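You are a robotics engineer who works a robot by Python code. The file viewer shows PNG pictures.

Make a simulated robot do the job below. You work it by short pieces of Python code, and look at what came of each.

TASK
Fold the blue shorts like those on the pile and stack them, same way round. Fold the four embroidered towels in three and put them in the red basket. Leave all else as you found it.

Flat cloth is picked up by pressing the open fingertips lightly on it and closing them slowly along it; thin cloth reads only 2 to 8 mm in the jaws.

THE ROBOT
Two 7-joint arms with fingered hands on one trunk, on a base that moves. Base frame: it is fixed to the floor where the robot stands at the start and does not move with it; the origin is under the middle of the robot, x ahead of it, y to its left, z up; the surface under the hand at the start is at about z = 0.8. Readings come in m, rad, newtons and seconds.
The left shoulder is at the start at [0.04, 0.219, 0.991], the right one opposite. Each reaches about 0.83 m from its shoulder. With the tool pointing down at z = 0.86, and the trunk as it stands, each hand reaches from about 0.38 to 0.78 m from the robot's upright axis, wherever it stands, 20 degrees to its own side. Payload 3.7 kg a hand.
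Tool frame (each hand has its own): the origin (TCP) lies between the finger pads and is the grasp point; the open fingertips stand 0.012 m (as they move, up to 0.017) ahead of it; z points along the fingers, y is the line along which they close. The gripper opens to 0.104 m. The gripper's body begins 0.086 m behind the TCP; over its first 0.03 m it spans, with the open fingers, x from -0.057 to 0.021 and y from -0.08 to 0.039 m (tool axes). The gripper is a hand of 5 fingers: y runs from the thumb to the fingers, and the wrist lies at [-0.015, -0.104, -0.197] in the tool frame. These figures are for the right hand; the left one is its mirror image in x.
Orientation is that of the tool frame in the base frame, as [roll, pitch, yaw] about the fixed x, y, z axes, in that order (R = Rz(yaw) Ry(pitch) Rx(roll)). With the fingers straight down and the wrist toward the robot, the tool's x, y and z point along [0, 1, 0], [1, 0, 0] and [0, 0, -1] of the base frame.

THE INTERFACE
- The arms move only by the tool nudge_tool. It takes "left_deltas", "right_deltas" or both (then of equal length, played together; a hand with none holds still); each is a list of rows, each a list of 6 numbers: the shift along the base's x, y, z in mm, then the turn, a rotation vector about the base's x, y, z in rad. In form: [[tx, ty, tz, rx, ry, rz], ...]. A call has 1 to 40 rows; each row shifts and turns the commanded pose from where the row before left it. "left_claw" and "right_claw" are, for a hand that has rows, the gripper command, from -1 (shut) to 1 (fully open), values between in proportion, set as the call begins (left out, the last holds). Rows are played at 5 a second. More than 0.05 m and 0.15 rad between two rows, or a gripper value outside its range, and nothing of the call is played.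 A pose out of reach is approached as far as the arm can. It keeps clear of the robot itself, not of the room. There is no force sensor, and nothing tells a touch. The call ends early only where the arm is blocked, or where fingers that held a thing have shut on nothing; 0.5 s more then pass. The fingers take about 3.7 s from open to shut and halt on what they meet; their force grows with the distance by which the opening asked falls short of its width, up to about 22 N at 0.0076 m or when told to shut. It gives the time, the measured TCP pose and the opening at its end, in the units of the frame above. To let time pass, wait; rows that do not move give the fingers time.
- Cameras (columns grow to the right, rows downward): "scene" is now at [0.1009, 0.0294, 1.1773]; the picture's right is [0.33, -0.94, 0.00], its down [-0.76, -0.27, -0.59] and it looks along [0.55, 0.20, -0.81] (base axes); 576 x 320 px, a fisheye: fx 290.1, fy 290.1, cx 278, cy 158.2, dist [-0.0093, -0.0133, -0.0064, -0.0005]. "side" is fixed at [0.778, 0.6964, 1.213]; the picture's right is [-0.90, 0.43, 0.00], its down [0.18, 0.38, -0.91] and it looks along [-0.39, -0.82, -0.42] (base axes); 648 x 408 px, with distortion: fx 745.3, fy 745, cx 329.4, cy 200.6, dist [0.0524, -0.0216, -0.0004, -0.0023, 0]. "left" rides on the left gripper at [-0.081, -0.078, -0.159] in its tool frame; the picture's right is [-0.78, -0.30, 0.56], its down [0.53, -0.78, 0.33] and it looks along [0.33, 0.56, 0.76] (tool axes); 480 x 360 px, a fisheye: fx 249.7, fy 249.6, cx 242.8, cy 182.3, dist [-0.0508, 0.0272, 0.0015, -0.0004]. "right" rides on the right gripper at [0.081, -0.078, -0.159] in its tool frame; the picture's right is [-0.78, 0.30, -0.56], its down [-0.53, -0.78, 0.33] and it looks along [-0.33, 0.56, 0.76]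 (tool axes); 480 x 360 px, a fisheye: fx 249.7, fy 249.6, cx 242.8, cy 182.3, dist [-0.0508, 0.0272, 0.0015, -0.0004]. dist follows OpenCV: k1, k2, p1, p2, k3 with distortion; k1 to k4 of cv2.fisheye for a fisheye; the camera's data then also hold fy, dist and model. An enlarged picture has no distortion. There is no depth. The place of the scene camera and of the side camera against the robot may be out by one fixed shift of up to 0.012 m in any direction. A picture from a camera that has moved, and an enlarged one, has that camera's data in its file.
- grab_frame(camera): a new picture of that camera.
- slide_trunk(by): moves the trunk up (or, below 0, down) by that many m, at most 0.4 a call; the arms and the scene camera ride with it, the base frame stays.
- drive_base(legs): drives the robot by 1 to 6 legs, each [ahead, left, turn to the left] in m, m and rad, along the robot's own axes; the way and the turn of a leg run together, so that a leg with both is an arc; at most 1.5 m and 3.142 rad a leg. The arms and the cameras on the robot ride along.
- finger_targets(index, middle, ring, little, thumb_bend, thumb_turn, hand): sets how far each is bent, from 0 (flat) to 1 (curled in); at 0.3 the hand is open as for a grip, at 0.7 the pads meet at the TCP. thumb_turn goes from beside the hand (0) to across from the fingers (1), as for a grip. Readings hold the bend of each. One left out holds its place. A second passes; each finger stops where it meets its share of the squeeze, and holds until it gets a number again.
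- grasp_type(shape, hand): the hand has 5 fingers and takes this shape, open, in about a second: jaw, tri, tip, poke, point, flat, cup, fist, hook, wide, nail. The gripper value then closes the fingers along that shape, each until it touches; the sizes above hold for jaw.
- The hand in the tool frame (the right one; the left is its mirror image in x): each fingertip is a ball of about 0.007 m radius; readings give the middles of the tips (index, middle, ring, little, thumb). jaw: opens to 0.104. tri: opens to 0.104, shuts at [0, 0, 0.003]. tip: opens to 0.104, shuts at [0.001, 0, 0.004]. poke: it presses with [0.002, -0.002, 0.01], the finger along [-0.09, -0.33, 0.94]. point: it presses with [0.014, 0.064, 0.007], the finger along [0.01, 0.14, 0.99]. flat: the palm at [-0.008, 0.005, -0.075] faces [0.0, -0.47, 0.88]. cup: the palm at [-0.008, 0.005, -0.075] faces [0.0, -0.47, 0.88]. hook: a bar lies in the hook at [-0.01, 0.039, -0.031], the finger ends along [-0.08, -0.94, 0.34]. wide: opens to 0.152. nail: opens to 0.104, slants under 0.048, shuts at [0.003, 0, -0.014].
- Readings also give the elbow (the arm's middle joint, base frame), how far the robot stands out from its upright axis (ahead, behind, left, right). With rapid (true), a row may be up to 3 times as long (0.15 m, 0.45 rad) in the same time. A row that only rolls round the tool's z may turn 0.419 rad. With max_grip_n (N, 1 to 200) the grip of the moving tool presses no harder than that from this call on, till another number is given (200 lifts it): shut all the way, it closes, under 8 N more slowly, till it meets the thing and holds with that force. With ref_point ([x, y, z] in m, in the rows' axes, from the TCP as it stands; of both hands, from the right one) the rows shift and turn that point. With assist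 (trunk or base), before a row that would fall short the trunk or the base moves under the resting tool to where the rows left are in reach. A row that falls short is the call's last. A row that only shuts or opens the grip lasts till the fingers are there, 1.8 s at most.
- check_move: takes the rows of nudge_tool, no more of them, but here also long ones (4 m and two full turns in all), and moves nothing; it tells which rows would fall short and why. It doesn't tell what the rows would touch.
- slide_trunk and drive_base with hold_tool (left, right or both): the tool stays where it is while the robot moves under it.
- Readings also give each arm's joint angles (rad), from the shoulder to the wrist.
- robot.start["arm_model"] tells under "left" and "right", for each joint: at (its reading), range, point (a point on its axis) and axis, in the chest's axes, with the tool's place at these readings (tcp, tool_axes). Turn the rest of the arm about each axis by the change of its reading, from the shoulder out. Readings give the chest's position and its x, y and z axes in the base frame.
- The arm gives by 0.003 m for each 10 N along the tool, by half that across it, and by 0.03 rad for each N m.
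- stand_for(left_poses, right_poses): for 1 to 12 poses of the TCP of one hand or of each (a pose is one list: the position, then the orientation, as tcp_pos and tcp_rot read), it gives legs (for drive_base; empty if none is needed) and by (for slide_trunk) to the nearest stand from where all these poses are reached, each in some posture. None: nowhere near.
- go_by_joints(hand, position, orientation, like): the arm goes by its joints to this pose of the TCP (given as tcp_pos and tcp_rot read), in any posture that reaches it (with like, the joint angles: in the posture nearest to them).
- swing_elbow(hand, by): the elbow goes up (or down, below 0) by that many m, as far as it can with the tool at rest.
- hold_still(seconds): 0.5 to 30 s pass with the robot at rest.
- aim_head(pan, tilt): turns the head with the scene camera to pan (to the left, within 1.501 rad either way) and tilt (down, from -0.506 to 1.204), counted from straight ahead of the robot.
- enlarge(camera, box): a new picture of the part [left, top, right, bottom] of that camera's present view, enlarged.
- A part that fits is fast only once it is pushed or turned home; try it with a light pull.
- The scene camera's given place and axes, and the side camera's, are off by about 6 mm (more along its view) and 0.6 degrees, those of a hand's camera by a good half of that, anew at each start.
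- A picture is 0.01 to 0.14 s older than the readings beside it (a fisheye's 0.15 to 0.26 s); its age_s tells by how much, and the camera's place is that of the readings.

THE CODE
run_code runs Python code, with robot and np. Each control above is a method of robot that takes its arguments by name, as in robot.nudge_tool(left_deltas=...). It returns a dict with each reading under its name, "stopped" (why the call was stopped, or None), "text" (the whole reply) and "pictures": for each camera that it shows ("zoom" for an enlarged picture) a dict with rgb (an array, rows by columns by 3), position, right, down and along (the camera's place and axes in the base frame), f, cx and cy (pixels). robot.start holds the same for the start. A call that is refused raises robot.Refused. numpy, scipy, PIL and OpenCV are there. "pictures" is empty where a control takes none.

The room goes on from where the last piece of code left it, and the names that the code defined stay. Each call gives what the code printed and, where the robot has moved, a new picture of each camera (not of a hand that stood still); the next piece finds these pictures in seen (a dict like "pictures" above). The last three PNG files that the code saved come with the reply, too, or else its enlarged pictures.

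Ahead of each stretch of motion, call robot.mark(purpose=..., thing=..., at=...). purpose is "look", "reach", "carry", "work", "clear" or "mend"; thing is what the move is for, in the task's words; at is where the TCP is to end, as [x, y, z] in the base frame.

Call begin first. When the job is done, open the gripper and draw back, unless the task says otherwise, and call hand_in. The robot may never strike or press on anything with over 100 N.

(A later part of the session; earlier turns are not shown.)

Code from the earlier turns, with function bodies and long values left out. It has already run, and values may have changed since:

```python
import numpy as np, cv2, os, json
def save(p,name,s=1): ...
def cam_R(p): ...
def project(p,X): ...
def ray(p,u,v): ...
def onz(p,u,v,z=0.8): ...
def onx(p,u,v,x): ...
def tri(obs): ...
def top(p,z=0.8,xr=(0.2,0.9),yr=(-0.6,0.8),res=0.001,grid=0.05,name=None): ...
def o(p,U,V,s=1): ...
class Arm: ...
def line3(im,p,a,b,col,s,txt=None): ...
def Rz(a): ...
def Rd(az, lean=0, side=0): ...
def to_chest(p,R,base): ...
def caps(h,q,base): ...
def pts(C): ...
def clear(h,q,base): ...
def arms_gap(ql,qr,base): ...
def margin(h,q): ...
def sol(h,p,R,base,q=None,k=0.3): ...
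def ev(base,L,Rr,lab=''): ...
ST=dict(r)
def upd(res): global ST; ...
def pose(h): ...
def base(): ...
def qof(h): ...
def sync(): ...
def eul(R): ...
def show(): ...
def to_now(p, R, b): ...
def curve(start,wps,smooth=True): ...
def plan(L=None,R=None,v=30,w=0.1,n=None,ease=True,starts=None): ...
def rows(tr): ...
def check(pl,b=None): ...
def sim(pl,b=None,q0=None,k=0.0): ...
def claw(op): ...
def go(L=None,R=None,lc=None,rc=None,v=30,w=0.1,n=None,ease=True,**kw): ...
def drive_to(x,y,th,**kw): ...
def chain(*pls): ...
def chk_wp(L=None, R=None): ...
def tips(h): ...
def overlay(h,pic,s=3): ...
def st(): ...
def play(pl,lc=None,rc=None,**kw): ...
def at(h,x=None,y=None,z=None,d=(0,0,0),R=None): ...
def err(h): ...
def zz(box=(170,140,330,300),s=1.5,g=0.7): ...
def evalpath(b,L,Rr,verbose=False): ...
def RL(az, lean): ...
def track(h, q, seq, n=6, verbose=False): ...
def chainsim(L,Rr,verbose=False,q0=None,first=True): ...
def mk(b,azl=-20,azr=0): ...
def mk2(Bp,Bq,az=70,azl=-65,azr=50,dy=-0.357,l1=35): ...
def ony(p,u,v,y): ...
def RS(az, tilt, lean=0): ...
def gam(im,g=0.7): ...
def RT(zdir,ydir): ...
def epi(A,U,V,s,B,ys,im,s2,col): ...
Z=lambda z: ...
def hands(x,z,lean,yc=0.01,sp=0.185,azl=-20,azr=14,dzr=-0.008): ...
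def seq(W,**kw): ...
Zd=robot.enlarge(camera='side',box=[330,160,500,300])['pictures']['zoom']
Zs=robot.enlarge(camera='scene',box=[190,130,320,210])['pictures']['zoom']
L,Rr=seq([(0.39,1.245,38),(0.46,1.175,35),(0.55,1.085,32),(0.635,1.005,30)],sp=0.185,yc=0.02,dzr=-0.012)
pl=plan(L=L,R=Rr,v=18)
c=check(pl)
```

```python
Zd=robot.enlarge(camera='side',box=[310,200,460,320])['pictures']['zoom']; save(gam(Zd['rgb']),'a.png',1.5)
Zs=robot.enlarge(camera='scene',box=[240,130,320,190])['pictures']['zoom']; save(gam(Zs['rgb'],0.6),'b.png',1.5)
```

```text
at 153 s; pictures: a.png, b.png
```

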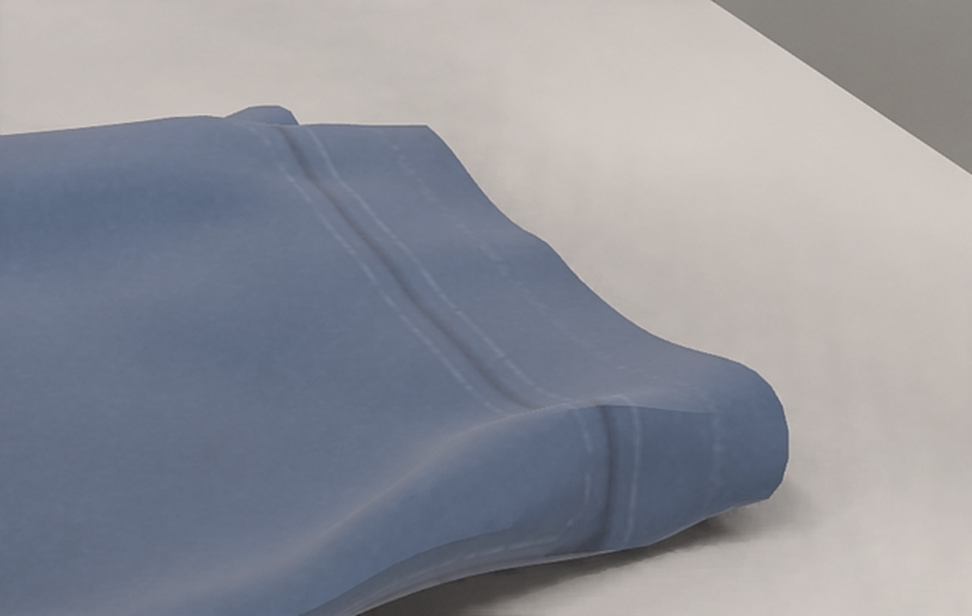

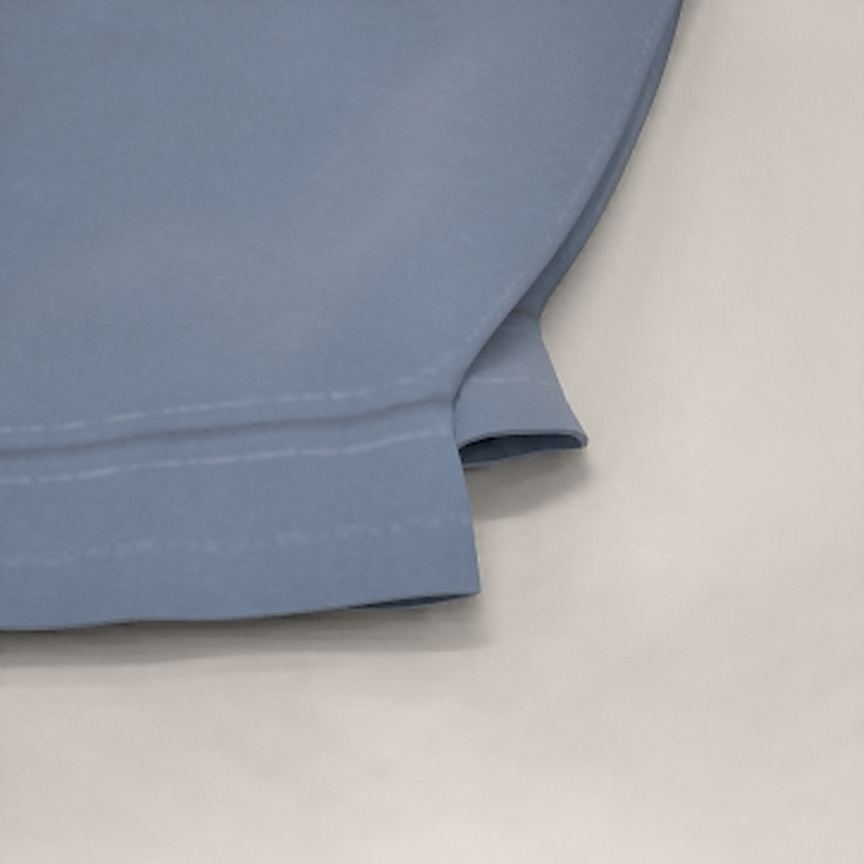

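```python
L=[([0.585,0.111,0.955],RL(-18,20)),([0.52,0.109,0.885],RL(-14,8)),([0.497,0.108,0.83],RL(-12,0))]
Rr=[([0.595,-0.08,0.945],RL(14,20)),([0.54,-0.086,0.88],RL(14,8)),([0.518,-0.089,0.829],RL(14,0))]
pl=plan(L=L,R=Rr,v=18); c=check(pl); print(c); sim(pl)
if 'every row' in c:
    play(pl); st()
    go(L=[at('left',d=(-0.014,0.002,-0.004))],R=[at('right',d=(-0.02,-0.004,-0.004))],n=8,ease=False,lc=0.05,rc=0.06); st()
    robot.mark(purpose='clear',thing='blue shorts',at=[0.55,0.11,0.89])
    go(L=[at('left',z=0.865,d=(-0.003,0,0)),([0.53,0.115,0.895],Rd(-20))],R=[at('right',z=0.865,d=(-0.003,0,0)),([0.53,-0.085,0.895],Rd(8))],v=25)
```

```text
every row is in reach
 sim left maxerr 0.000 minclr(wall,tab,chest) [0.309 0.095 0.218] margin 0.60 qend [ 1.47  0.92 -1.59  1.88  0.89 -1.21  1.2 ]
 sim right maxerr 0.000 minclr(wall,tab,chest) [0.226 0.094 0.112] margin 0.38 qend [ 1.21  0.12 -1.09  1.17  0.83 -1.19  0.37]
 gap 0.023
t 157.0 left z 0.8308 d [-0.5 -1.2  0.8] rot [-0.003 -0.003 -0.   ] op 0.0 tipz [0.0035, 0.0039, -0.0004, -0.0117, 0.0014]
 right z 0.8280 d [-0.6  2.8 -1. ] rot [ 0.007 -0.002 -0.   ] op 0.0 tipz [0.0051, 0.0053, 0.0014, -0.0119, 0.0028]

t 159.2 left z 0.8260 d [0.2 0.8 0. ] rot [ 0.002 -0.002 -0.001] op 0.05 tipz [0.0046, 0.0044, -0.0003, -0.0118, 0.0038]
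 right z 0.8241 d [ 0.2 -0.1 -0.9] rot [ 0.    -0.002 -0.002] op 0.0592 tipz [0.0032, 0.0031, -0.0003, -0.0122, 0.0032]
at 161 s; pictures: scene, right, left, side
```

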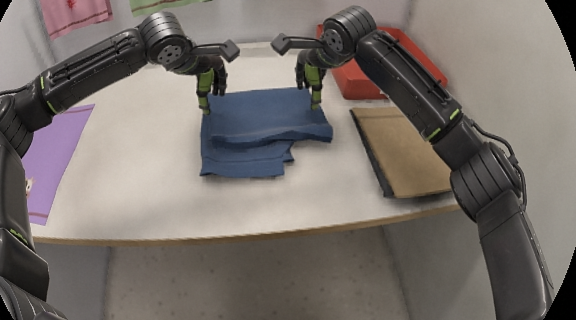

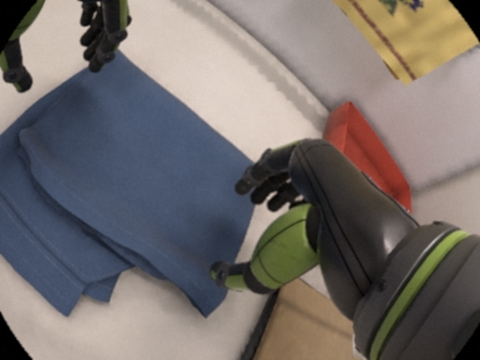

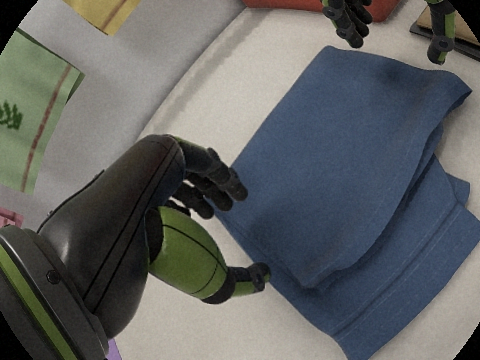

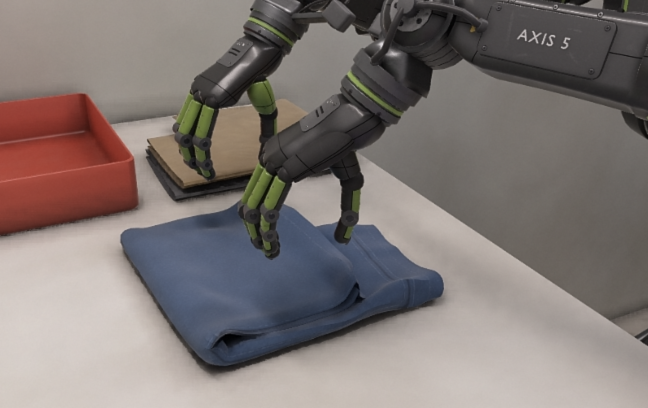

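```python
P14=dict(seen)
a=[top(P14[k],z=0.818,xr=(0.32,0.74),yr=(-0.2,0.22),res=0.0008) for k in ('scene','left','right')]
save(gam(np.hstack(a)),'a.png')
Zd=robot.enlarge(camera='side',box=[110,190,400,380])['pictures']['zoom']; save(gam(Zd['rgb']),'b.png',2)
print(tri([o(P14['side'],122,237),o(P14['left'],328,46)]),tri([o(P14['side'],208,355),o(P14['right'],120,53)]))
```

```text
(array([ 0.6646, -0.1252,  0.8082]), [0.0093, 0.0093]) (array([0.6481, 0.1509, 0.8122]), [0.0102, 0.0102])
at 161 s; pictures: a.png, b.png
```

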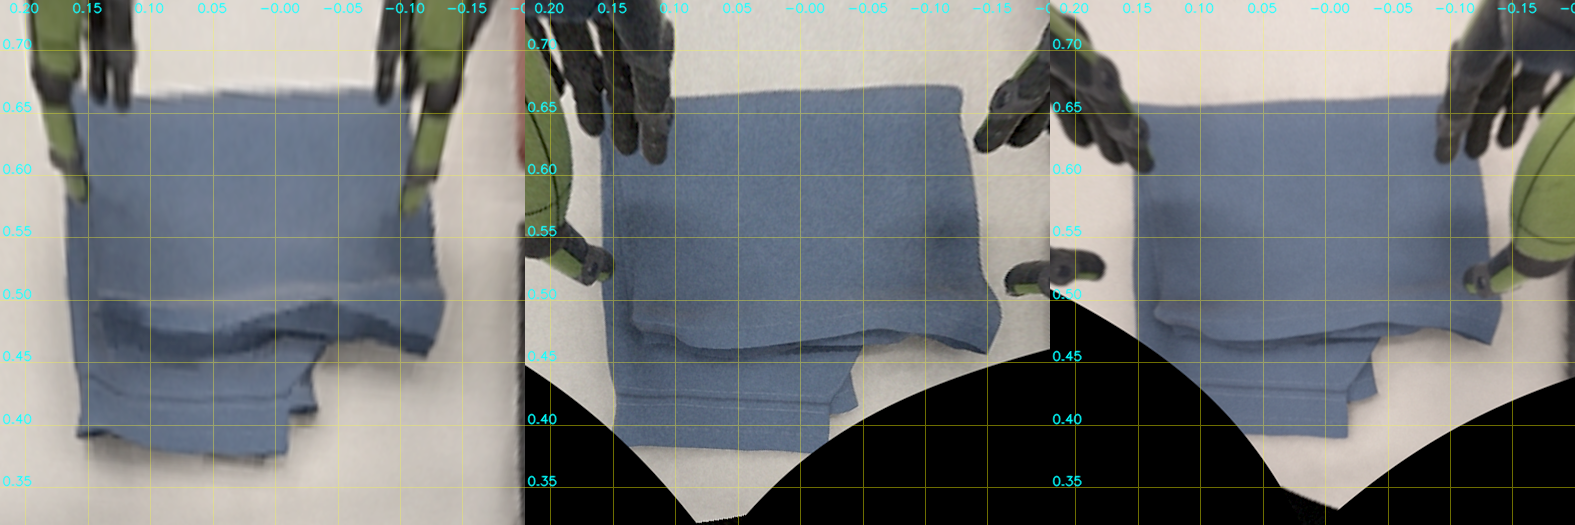

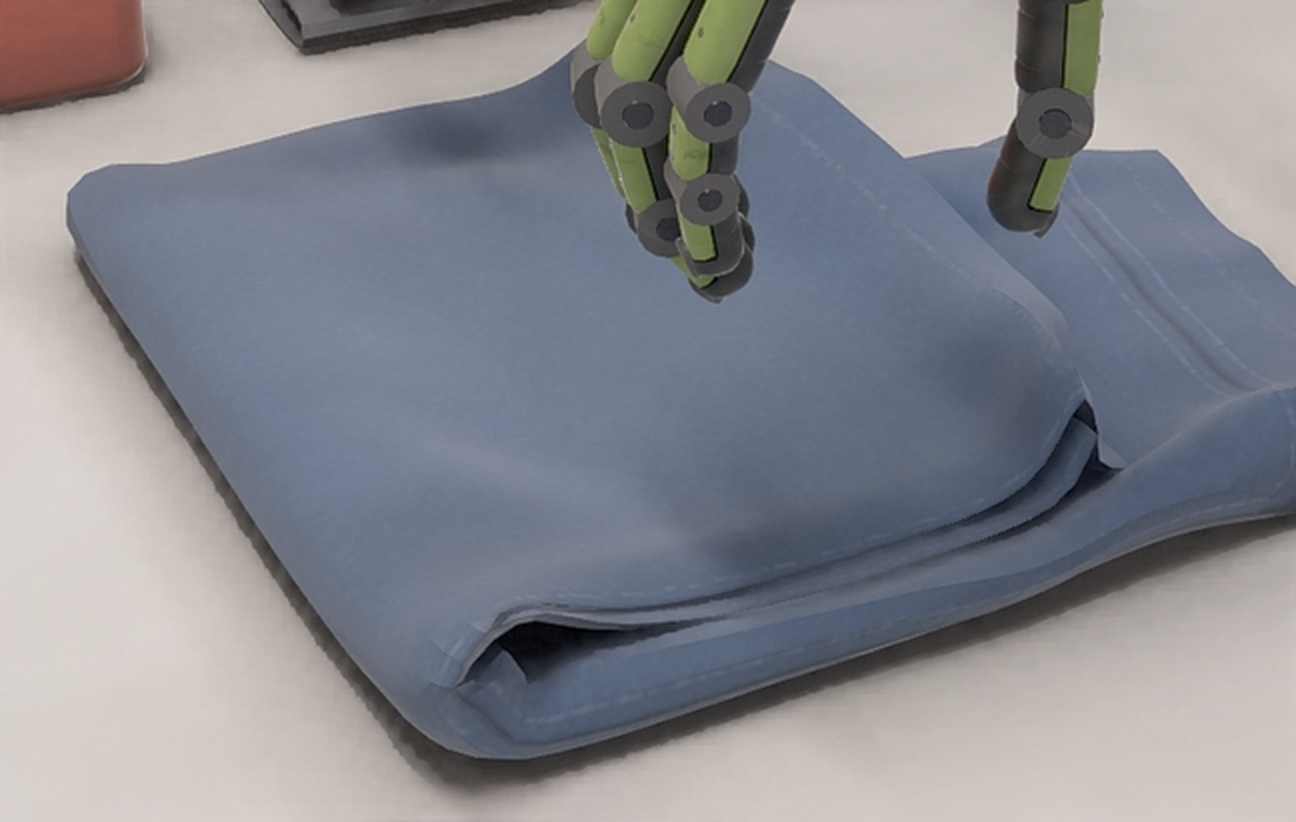

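```python
Bk=(0.06,0.06,-0.3,1.072); B3=(-0.075,0.05,-0.3,1.072); b=base()
W=[(0.65,0,0.815,-7,Bk),(0.635,0,0.815,-14,Bk),(0.61,0,0.95,5,Bk),(0.60,0,1.08,20,Bk),(0.465,-0.01,1.08,20,B3),(0.56,-0.36,1.09,28,B3),(0.45,-0.36,0.95,28,B3),(0.335,-0.36,0.86,28,B3)]
L=[([0.67,0.122,0.895],Rd(-20),Bk)]+[([x,0.107+dy,z],RL(-20,l),bb) for x,dy,z,l,bb in W]; Rr=[([0.67,-0.078,0.895],Rd(8),Bk)]+[([x,-0.08+dy,z],RL(2,l),bb) for x,dy,z,l,bb in W]
print(chainsim(L,Rr,verbose=True)[0]); c=chk_wp(L,Rr); print(c)
if 'every row' in c:
    robot.mark(purpose='reach',thing='blue shorts',at=[0.65,0.107,0.815])
    drive_to(*Bk[:3])
    go(L=[([0.652,0.107,0.86],Rd(-20,-7))],R=[([0.654,-0.08,0.86],Rd(2,-7))],lc=0.048,rc=0.048,v=20); st()
    P15={h:robot.grab_frame(camera=h)['pictures'][h] for h in ('left','right')}
    save(np.hstack([overlay(h,P15[h],2) for h in P15]),'a.png')
    save(gam(np.hstack([top(P15[k],z=0.812,xr=(0.5,0.74),yr=(-0.2,0.22),res=0.0006,grid=0.02) for k in P15])),'b.png')
```

```text
l [0.67 0.12 0.9 ] [ 1.57  0.92 -1.52  1.74  1.11 -1.17  0.85] e 0.000 [0.235 0.16  0.242] m 0.77
   l [0.65 0.11 0.82] [ 1.45  0.87 -1.57  1.69  1.11 -1.1   0.89] e 0.000 [0.237 0.083 0.234] m 0.78
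   l [0.64 0.11 0.82] [ 1.46  0.85 -1.55  1.64  1.25 -1.16  0.83] e 0.000 [0.248 0.084 0.232] m 0.83
   l [0.61 0.11 0.95] [ 1.68  0.96 -1.48  2.02  1.07 -1.34  1.04] e 0.000 [0.262 0.107 0.185] m 0.50
   l [0.6  0.11 1.08] [ 1.9   0.94 -1.38  2.09  1.06 -1.5   1.03] e 0.000 [0.306 0.217 0.145] m 0.42
   l [0.46 0.1  1.08] [ 1.9   0.94 -1.38  2.09  1.06 -1.5   1.03] e 0.000 [0.353 0.233 0.145] m 0.42
   l [ 0.56 -0.25  1.09] [ 1.85 -0.29 -1.51  0.6   0.79 -1.16  0.91] e 0.000 [0.236 0.263 0.074] m 0.12
   l [ 0.45 -0.25  0.95] [ 1.68 -0.16 -1.68  1.27  0.59 -1.46  1.44] e 0.000 [0.236 0.187 0.081] m 0.18
   l [ 0.34 -0.25  0.86] [ 1.53 -0.28 -1.8   1.48  0.49 -1.71  1.71] e 0.000 [0.236 0.097 0.084] m 0.12
   r [ 0.67 -0.08  0.9 ] [ 1.34  0.06 -1.06  1.11  0.83 -1.31  0.47] e 0.000 [0.238 0.148 0.12 ] m 0.46
   r [ 0.65 -0.08  0.82] [ 1.23  0.04 -1.12  1.07  0.78 -1.32  0.57] e 0.000 [0.24  0.084 0.111] m 0.44
   r [ 0.64 -0.08  0.82] [ 1.26  0.01 -1.1   0.99  0.86 -1.41  0.52] e 0.000 [0.252 0.085 0.109] m 0.41
   r [ 0.61 -0.08  0.95] [ 1.34  0.2  -1.04  1.54  0.76 -1.53  0.76] e 0.000 [0.209 0.108 0.115] m 0.46
   r [ 0.6  -0.08  1.08] [ 1.5   0.22 -0.95  1.68  0.71 -1.57  0.8 ] e 0.000 [0.198 0.158 0.142] m 0.43
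   r [ 0.46 -0.09  1.08] [ 1.5   0.22 -0.95  1.68  0.71 -1.57  0.8 ] e 0.000 [0.188 0.201 0.148] m 0.43
   r [ 0.56 -0.44  1.09] [ 1.53  0.5  -0.72  0.81  1.14 -1.   -0.25] e 0.000 [0.027 0.272 0.164] m 0.53
   r [ 0.45 -0.44  0.95] [ 0.97  0.92 -0.64  1.53  1.12 -0.82  0.04] e 0.000 [0.026 0.184 0.202] m 0.96
   r [ 0.34 -0.44  0.86] [ 0.44  1.31 -0.55  1.88  1.08 -0.43  0.25] e 0.000 [0.027 0.094 0.252] m 0.64
[0.    0.235 0.083 0.074 0.115 0.    0.026 0.084 0.109 0.41  0.009]
every row is in reach
t 164.9 left z 0.8601 d [-0.3 -0.5  0.1] rot [ 0.001 -0.002 -0.004] op 0.0483 tipz [0.0038, 0.004, -0.0007, -0.0125, 0.0034]
 right z 0.8600 d [ 0.4 -0.3  0. ] rot [0.001 0.    0.   ] op 0.0479 tipz [0.0041, 0.003, 0.0005, -0.0121, 0.003]
at 165 s; pictures: scene, right, left, side, a.png, b.png
```

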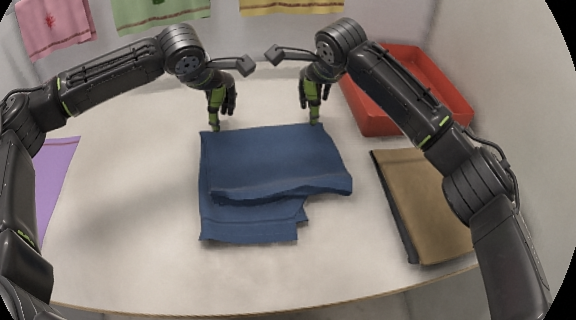

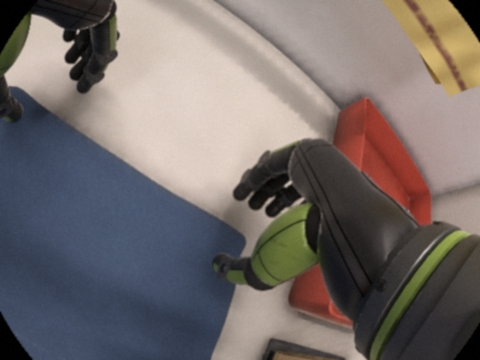

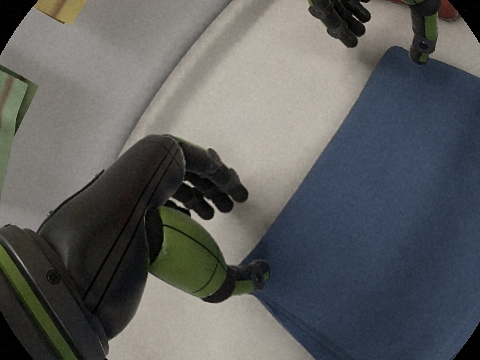

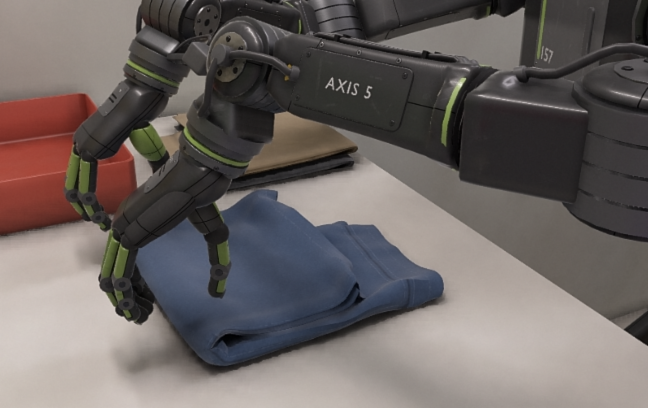

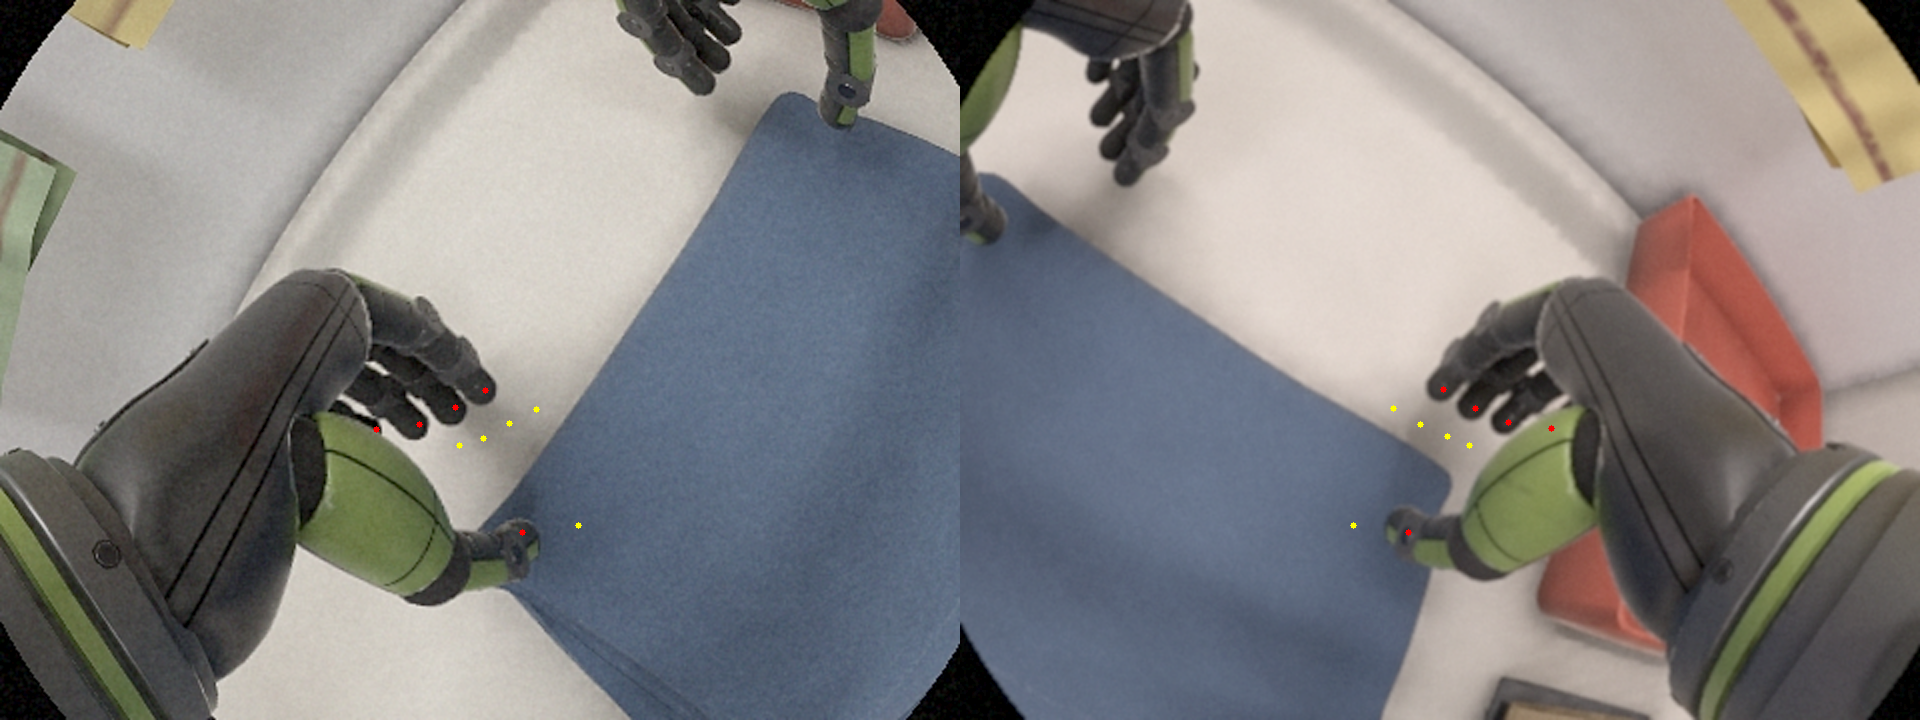

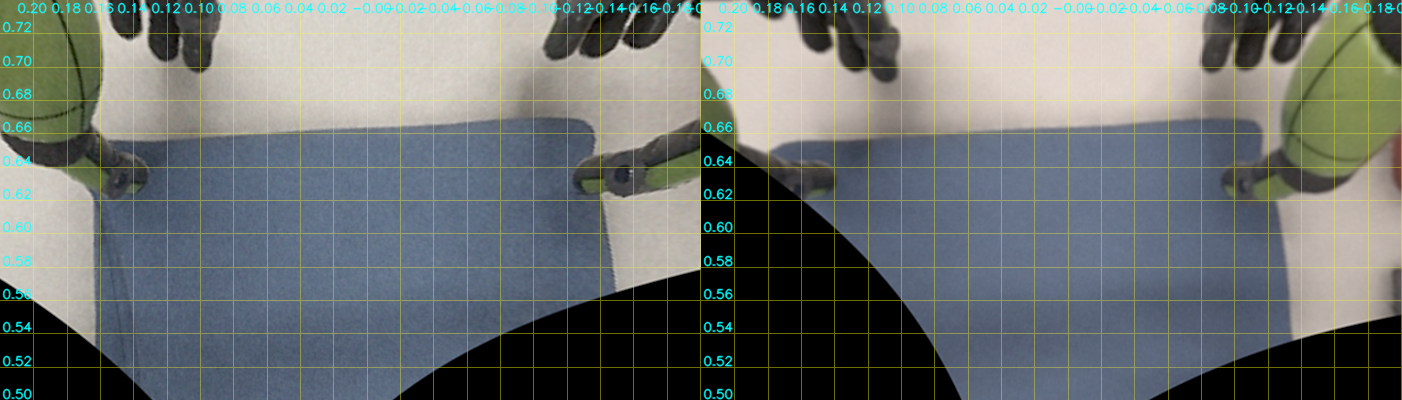

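```python
pl=plan(L=[([0.644,0.112,0.8132],Rd(-20,-7))],R=[([0.652,-0.077,0.8122],Rd(2,-7))],v=14); c=check(pl); print(c)
play(pl); st()
go(L=[([0.627,0.117,0.8135],Rd(-20,-15))],R=[([0.634,-0.076,0.8125],Rd(2,-15))],n=10,ease=False,lc=0,rc=0); st(); print(ST['left_fingertips'],ST['right_fingertips'])
zz()
save(gam(robot.enlarge(camera='side',box=[110,190,400,380])['pictures']['zoom']['rgb']),'b.png',1.5)
```

```text
every row is in reach
t 166.4 left z 0.8170 d [ 0.5 -1.   3.8] rot [-0.002 -0.006 -0.002] op 0.0479 tipz [0.0038, 0.004, -0.0007, -0.0125, 0.0028]
 right z 0.8148 d [-0.2 -0.4  2.6] rot [ 0.002 -0.004  0.   ] op 0.0479 tipz [0.0041, 0.003, 0.0005, -0.0121, 0.0032]

t 168.9 left z 0.8173 d [ 0.5 -2.3  3.8] rot [-0.006 -0.001  0.   ] op 0.001 tipz [0.0041, 0.0037, 0.0005, -0.0117, 0.0028]
 right z 0.8149 d [0.  1.3 2.4] rot [-0.002 -0.002  0.004] op 0.0003 tipz [0.0045, 0.0037, 0.0004, -0.0116, 0.0024]

[[-0.008, 0.0037, 0.0041], [0.0102, 0.0036, 0.0037], [0.028, 0.0008, 0.0005], [0.0419, 0.001, -0.0117], [-0.0019, -0.0168, 0.0028]] [[0.0073, 0.0033, 0.0045], [-0.0109, 0.0034, 0.0037], [-0.028, -0.0003, 0.0004], [-0.042, 0.0003, -0.0116], [-0.0005, -0.0162, 0.0024]]
at 170 s; pictures: scene, right, left, side, a.png, b.png
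```

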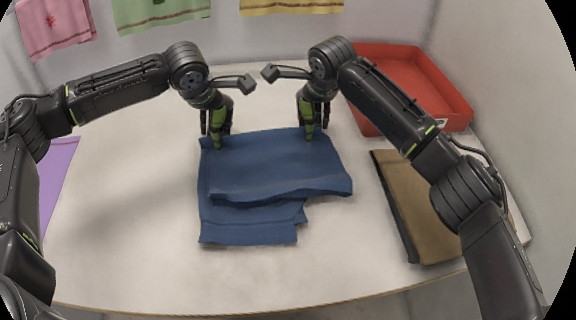

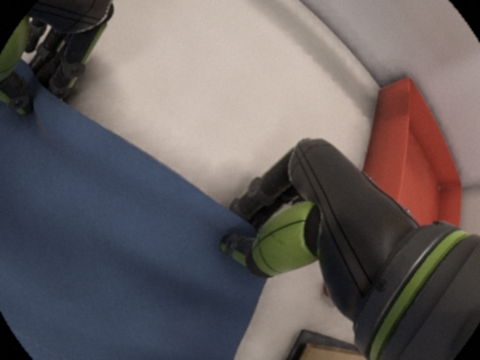

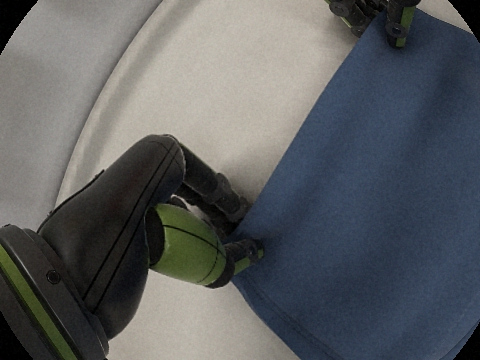

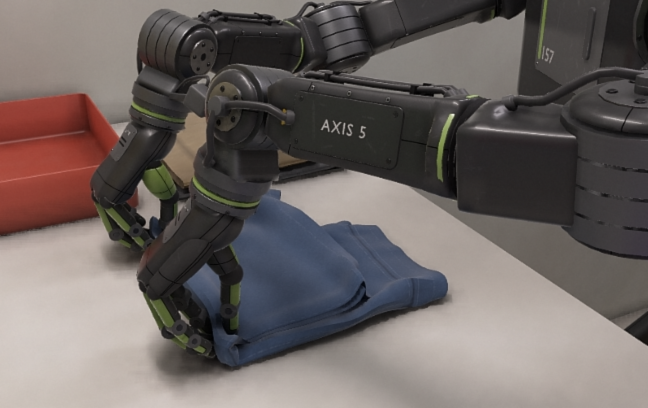

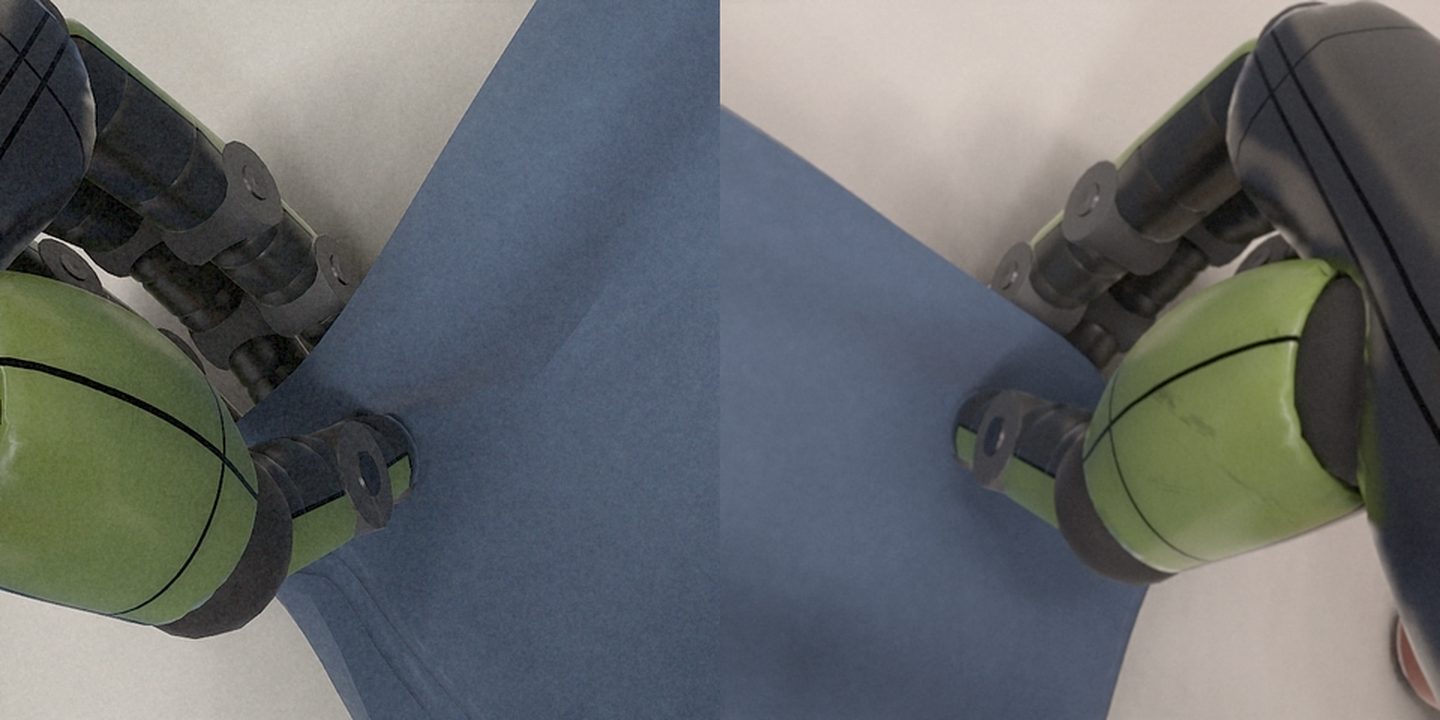

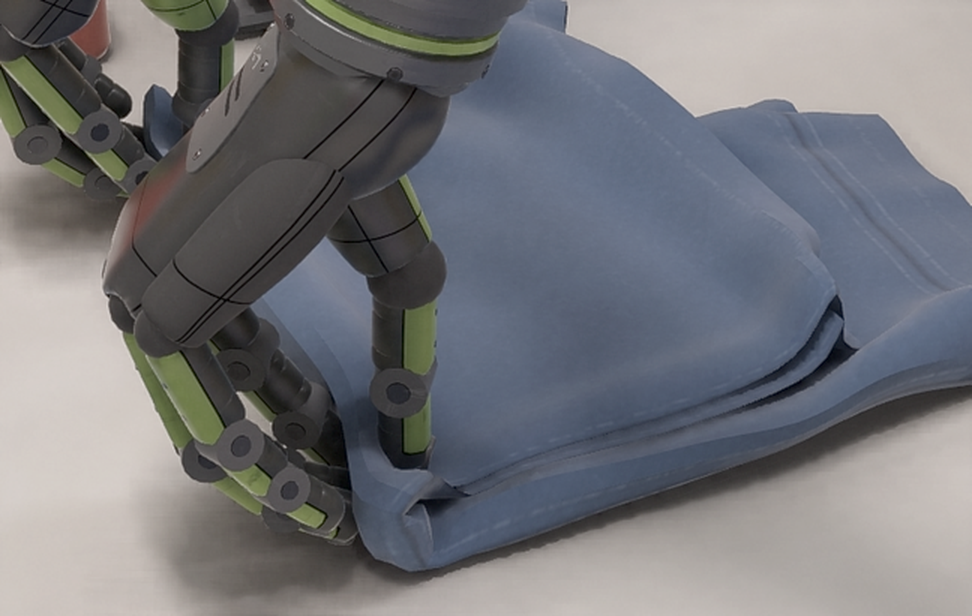

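```python
robot.mark(purpose='carry',thing='blue shorts',at=[0.335,-0.25,0.86])
pl=plan(L=[([0.625,0.114,0.84],Rd(-20,-13)),([0.60,0.114,0.94],RL(-21,0))],R=[([0.631,-0.073,0.84],Rd(2,-13)),([0.604,-0.073,0.94],RL(1,0))],v=18); c=check(pl); print(c); sim(pl)
if 'every row' in c:
    play(pl); st()
    save(gam(robot.enlarge(camera='side',box=[130,130,450,380])['pictures']['zoom']['rgb']),'b.png',1.5)
    save(gam(robot.enlarge(camera='scene',box=[180,90,380,250])['pictures']['zoom']['rgb']),'c.png',1.5)
```

```text
every row is in reach
 sim left maxerr 0.000 minclr(wall,tab,chest) [0.262 0.085 0.19 ] margin 0.51 qend [ 1.66  0.99 -1.47  2.01  1.16 -1.34  0.99]
 sim right maxerr 0.000 minclr(wall,tab,chest) [0.222 0.084 0.106] margin 0.39 qend [ 1.34  0.15 -1.02  1.49  0.78 -1.59  0.75]
 gap -0.000
t 171.8 left z 0.9404 d [-0.1 -0.4  0.4] rot [-0.001 -0.001  0.002] op 0.0 tipz [0.0052, 0.0053, 0.0005, -0.0117, 0.0041]
 right z 0.9396 d [ 0.4 -0.4 -0.4] rot [0.003 0.002 0.004] op 0.0 tipz [0.0054, 0.0056, 0.0004, -0.0116, 0.0031]
at 172 s; pictures: scene, right, left, side, b.png, c.png
```

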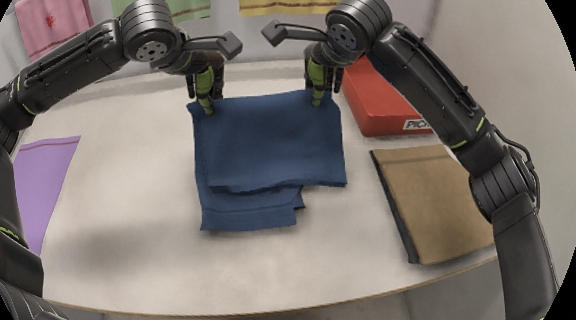

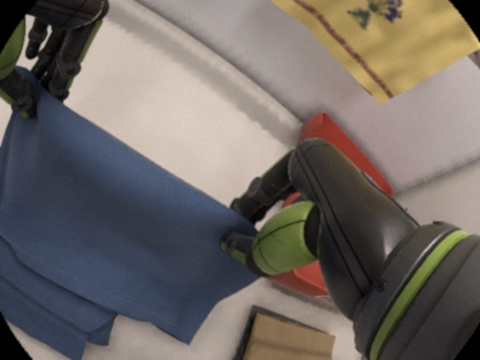

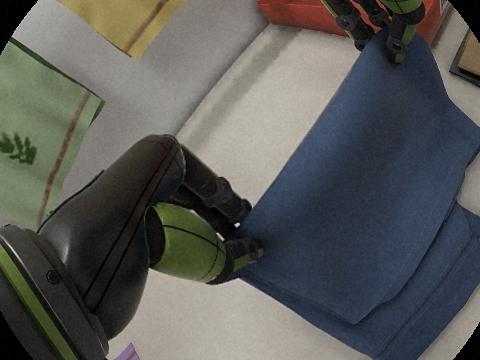

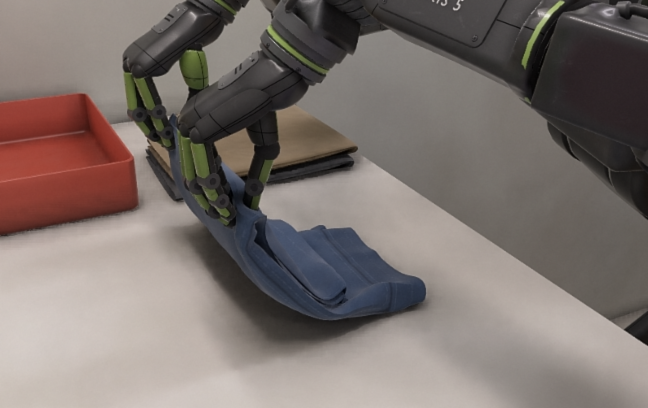

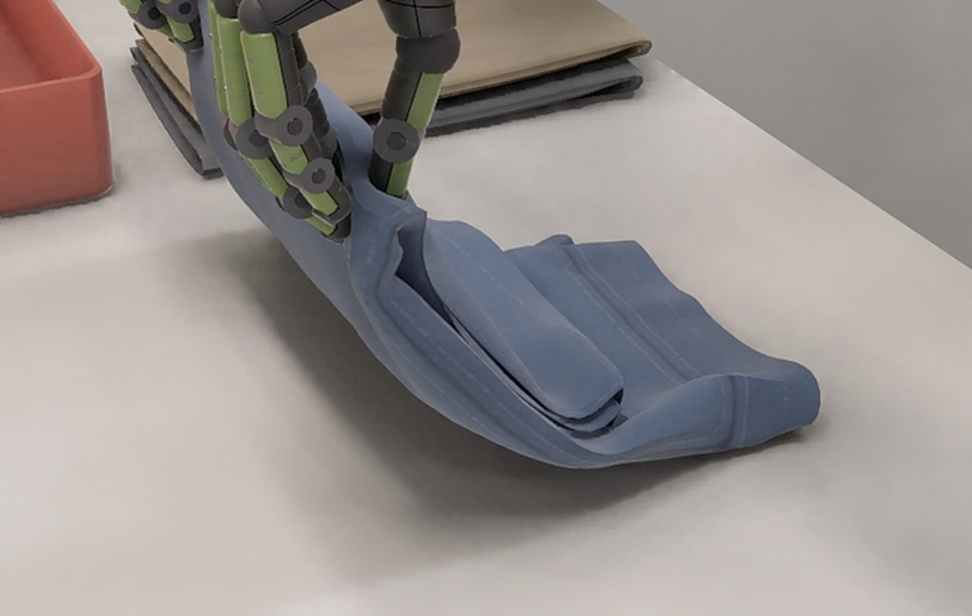

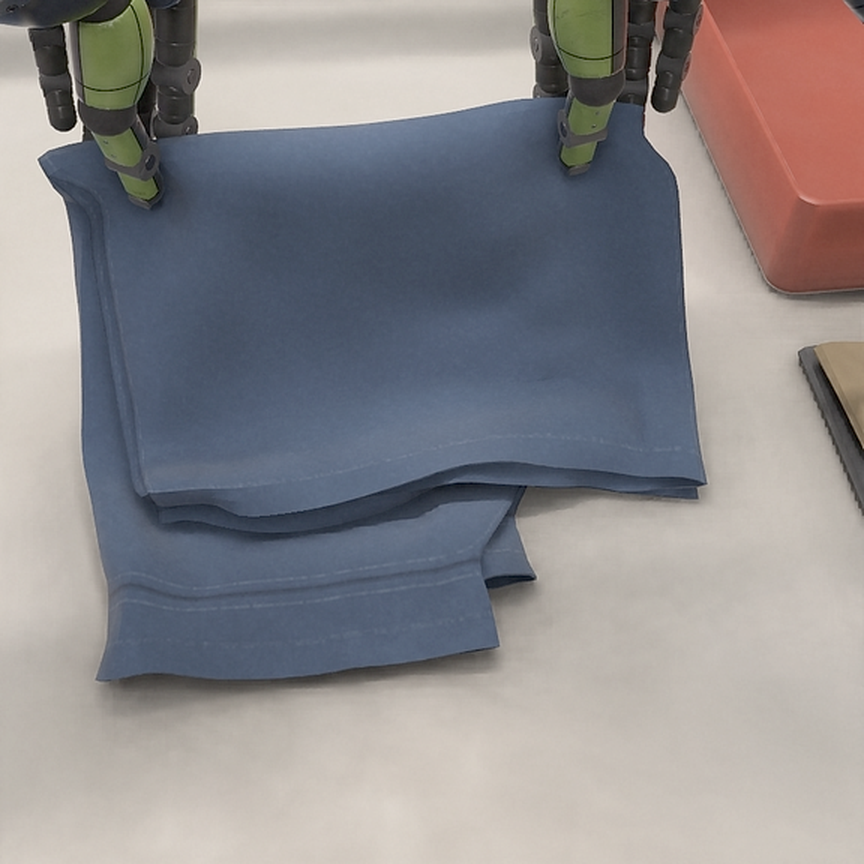

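```python
pl=plan(L=[([0.585,0.114,1.03],RL(-22,12)),([0.58,0.114,1.10],RL(-23,20))],R=[([0.589,-0.073,1.03],RL(-1,12)),([0.584,-0.073,1.10],RL(-2,20))],v=22); c=check(pl); print(c)
assert 'every row' in c
play(pl); drive_to(*B3[:3])
pl=plan(L=[([0.49,-0.08,1.105],RL(-24,24)),([0.545,-0.252,1.10],RL(-24,28))],R=[([0.494,-0.267,1.105],RL(-3,24)),([0.548,-0.439,1.10],RL(-3,28))],v=25); c=check(pl); print(c); sim(pl)
if 'every row' in c:
    play(pl); upd(robot.aim_head(pan=-0.3,tilt=0.7)); show()
```

```text
every row is in reach
every row is in reach
 sim left maxerr 0.000 minclr(wall,tab,chest) [0.244 0.267 0.077] margin 0.18 qend [ 1.88 -0.22 -1.51  0.74  0.83 -1.2   0.89]
 sim right maxerr 0.000 minclr(wall,tab,chest) [0.037 0.283 0.148] margin 0.37 qend [ 1.53  0.57 -0.78  0.95  1.09 -1.01 -0.03]
 gap 0.013
t 182.9 base [-0.073  0.045 -0.299  1.071] out [0.77, 0.39, 0.28, 0.46]
left [ 0.5442 -0.2528  1.0999] cmd-d [-0.8 -0.8 -0.1] az -27 z [ 0.47  0.   -0.88] open 0.0 q [ 1.88 -0.21 -1.48  0.77  0.8  -1.23  0.89] elb [0.28, 0.077, 1.165] clr [0.242 0.279 0.078]
right [ 0.5475 -0.4397  1.0993] cmd-d [-0.5 -0.7 -0.7] az -4 z [ 0.47  0.   -0.88] open 0.0 q [ 1.52  0.57 -0.76  0.97  1.07 -1.03 -0.02] elb [0.1131, -0.407, 1.073] clr [0.037 0.29  0.199]
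at 183 s; pictures: scene, right, left, side
```

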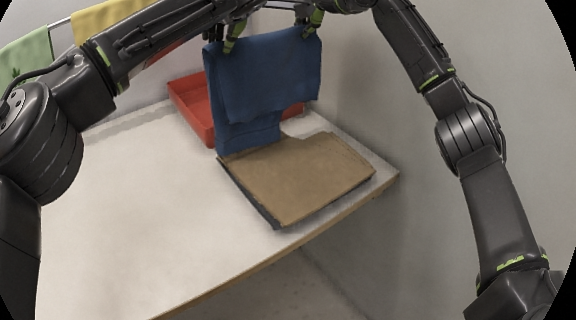

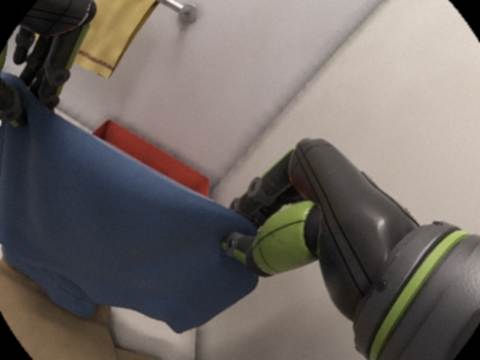

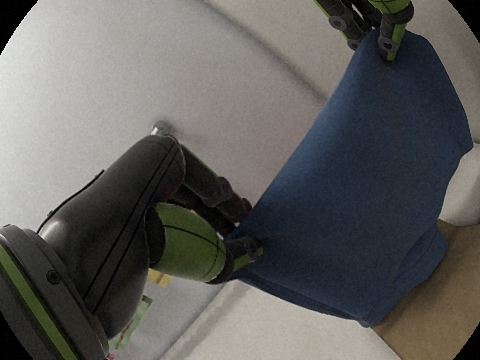

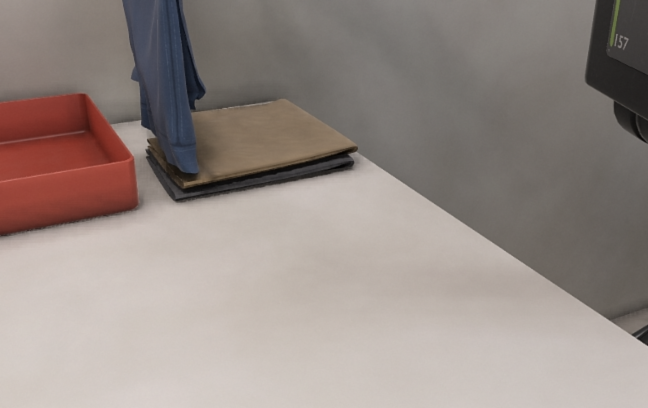

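```python
Zd=robot.enlarge(camera='side',box=[110,70,260,210])['pictures']['zoom']; save(gam(Zd['rgb']),'a.png',1.5)
Zs=robot.enlarge(camera='scene',box=[195,90,345,200])['pictures']['zoom']; save(gam(Zs['rgb'],0.6),'b.png',1.5)
print(tri([o(seen['side'],195,173),o(seen['scene'],218,156)]))
```

```text
(array([ 0.5483, -0.1968,  0.8352]), [0.001, 0.001])
at 183 s; pictures: a.png, b.png
```

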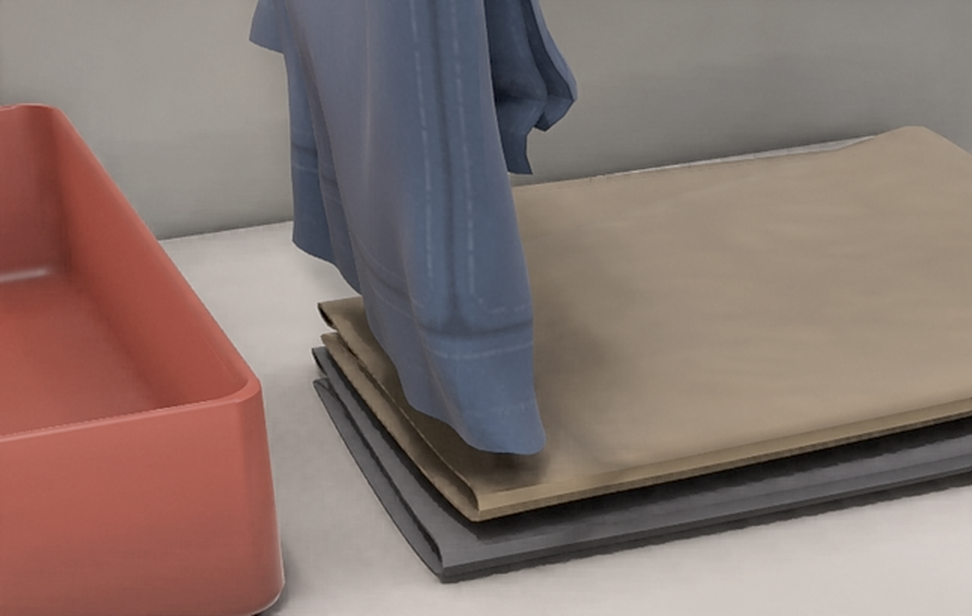

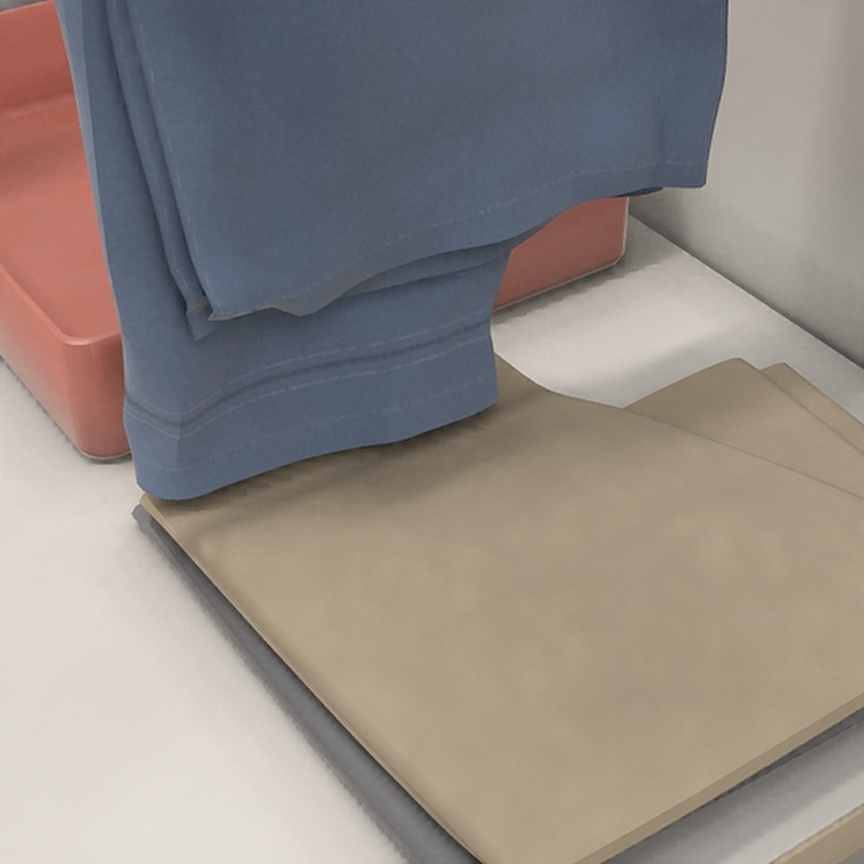

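```python
W=[(0.562,1.097),(0.535,1.072),(0.50,1.025),(0.452,0.985),(0.385,0.912),(0.328,0.856)]
L=[([x,-0.255,z],RL(-24,28)) for x,z in W]; Rr=[([x+0.003,-0.442,z-0.003],RL(-4,28)) for x,z in W]
pl=plan(L=L,R=Rr,v=16); c=check(pl); print(c); sim(pl)
if 'every row' in c:
    play(pl); show()
    save(gam(robot.enlarge(camera='side',box=[130,50,400,220])['pictures']['zoom']['rgb']),'a.png',2)
```

```text
every row is in reach
 sim left maxerr 0.000 minclr(wall,tab,chest) [0.241 0.094 0.076] margin 0.14 qend [ 1.52 -0.26 -1.8   1.54  0.47 -1.7   1.67]
 sim right maxerr 0.000 minclr(wall,tab,chest) [0.02  0.086 0.191] margin 0.58 qend [ 0.44  1.35 -0.62  1.94  0.79 -0.42  0.63]
 gap 0.013
t 188.9 base [-0.075  0.045 -0.299  1.071] out [0.56, 0.4, 0.28, 0.6]
left [ 0.3274 -0.2544  0.8572] cmd-d [-0.6  0.6  1.2] az -26 z [ 0.47  0.   -0.88] open 0.0 q [ 1.35 -0.24 -1.65  1.53  0.27 -1.77  1.5 ] elb [0.282, 0.067, 1.0038] clr [0.239 0.097 0.081]
right [ 0.3306 -0.4413  0.8555] cmd-d [-0.4  0.7  2.5] az -5 z [ 0.47  0.   -0.88] open 0.0 q [ 0.47  1.36 -0.64  1.94  0.79 -0.42  0.64] elb [-0.1459, -0.4819, 1.0099] clr [0.02  0.09  0.255]
at 189 s; pictures: scene, right, left, side, a.png
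```

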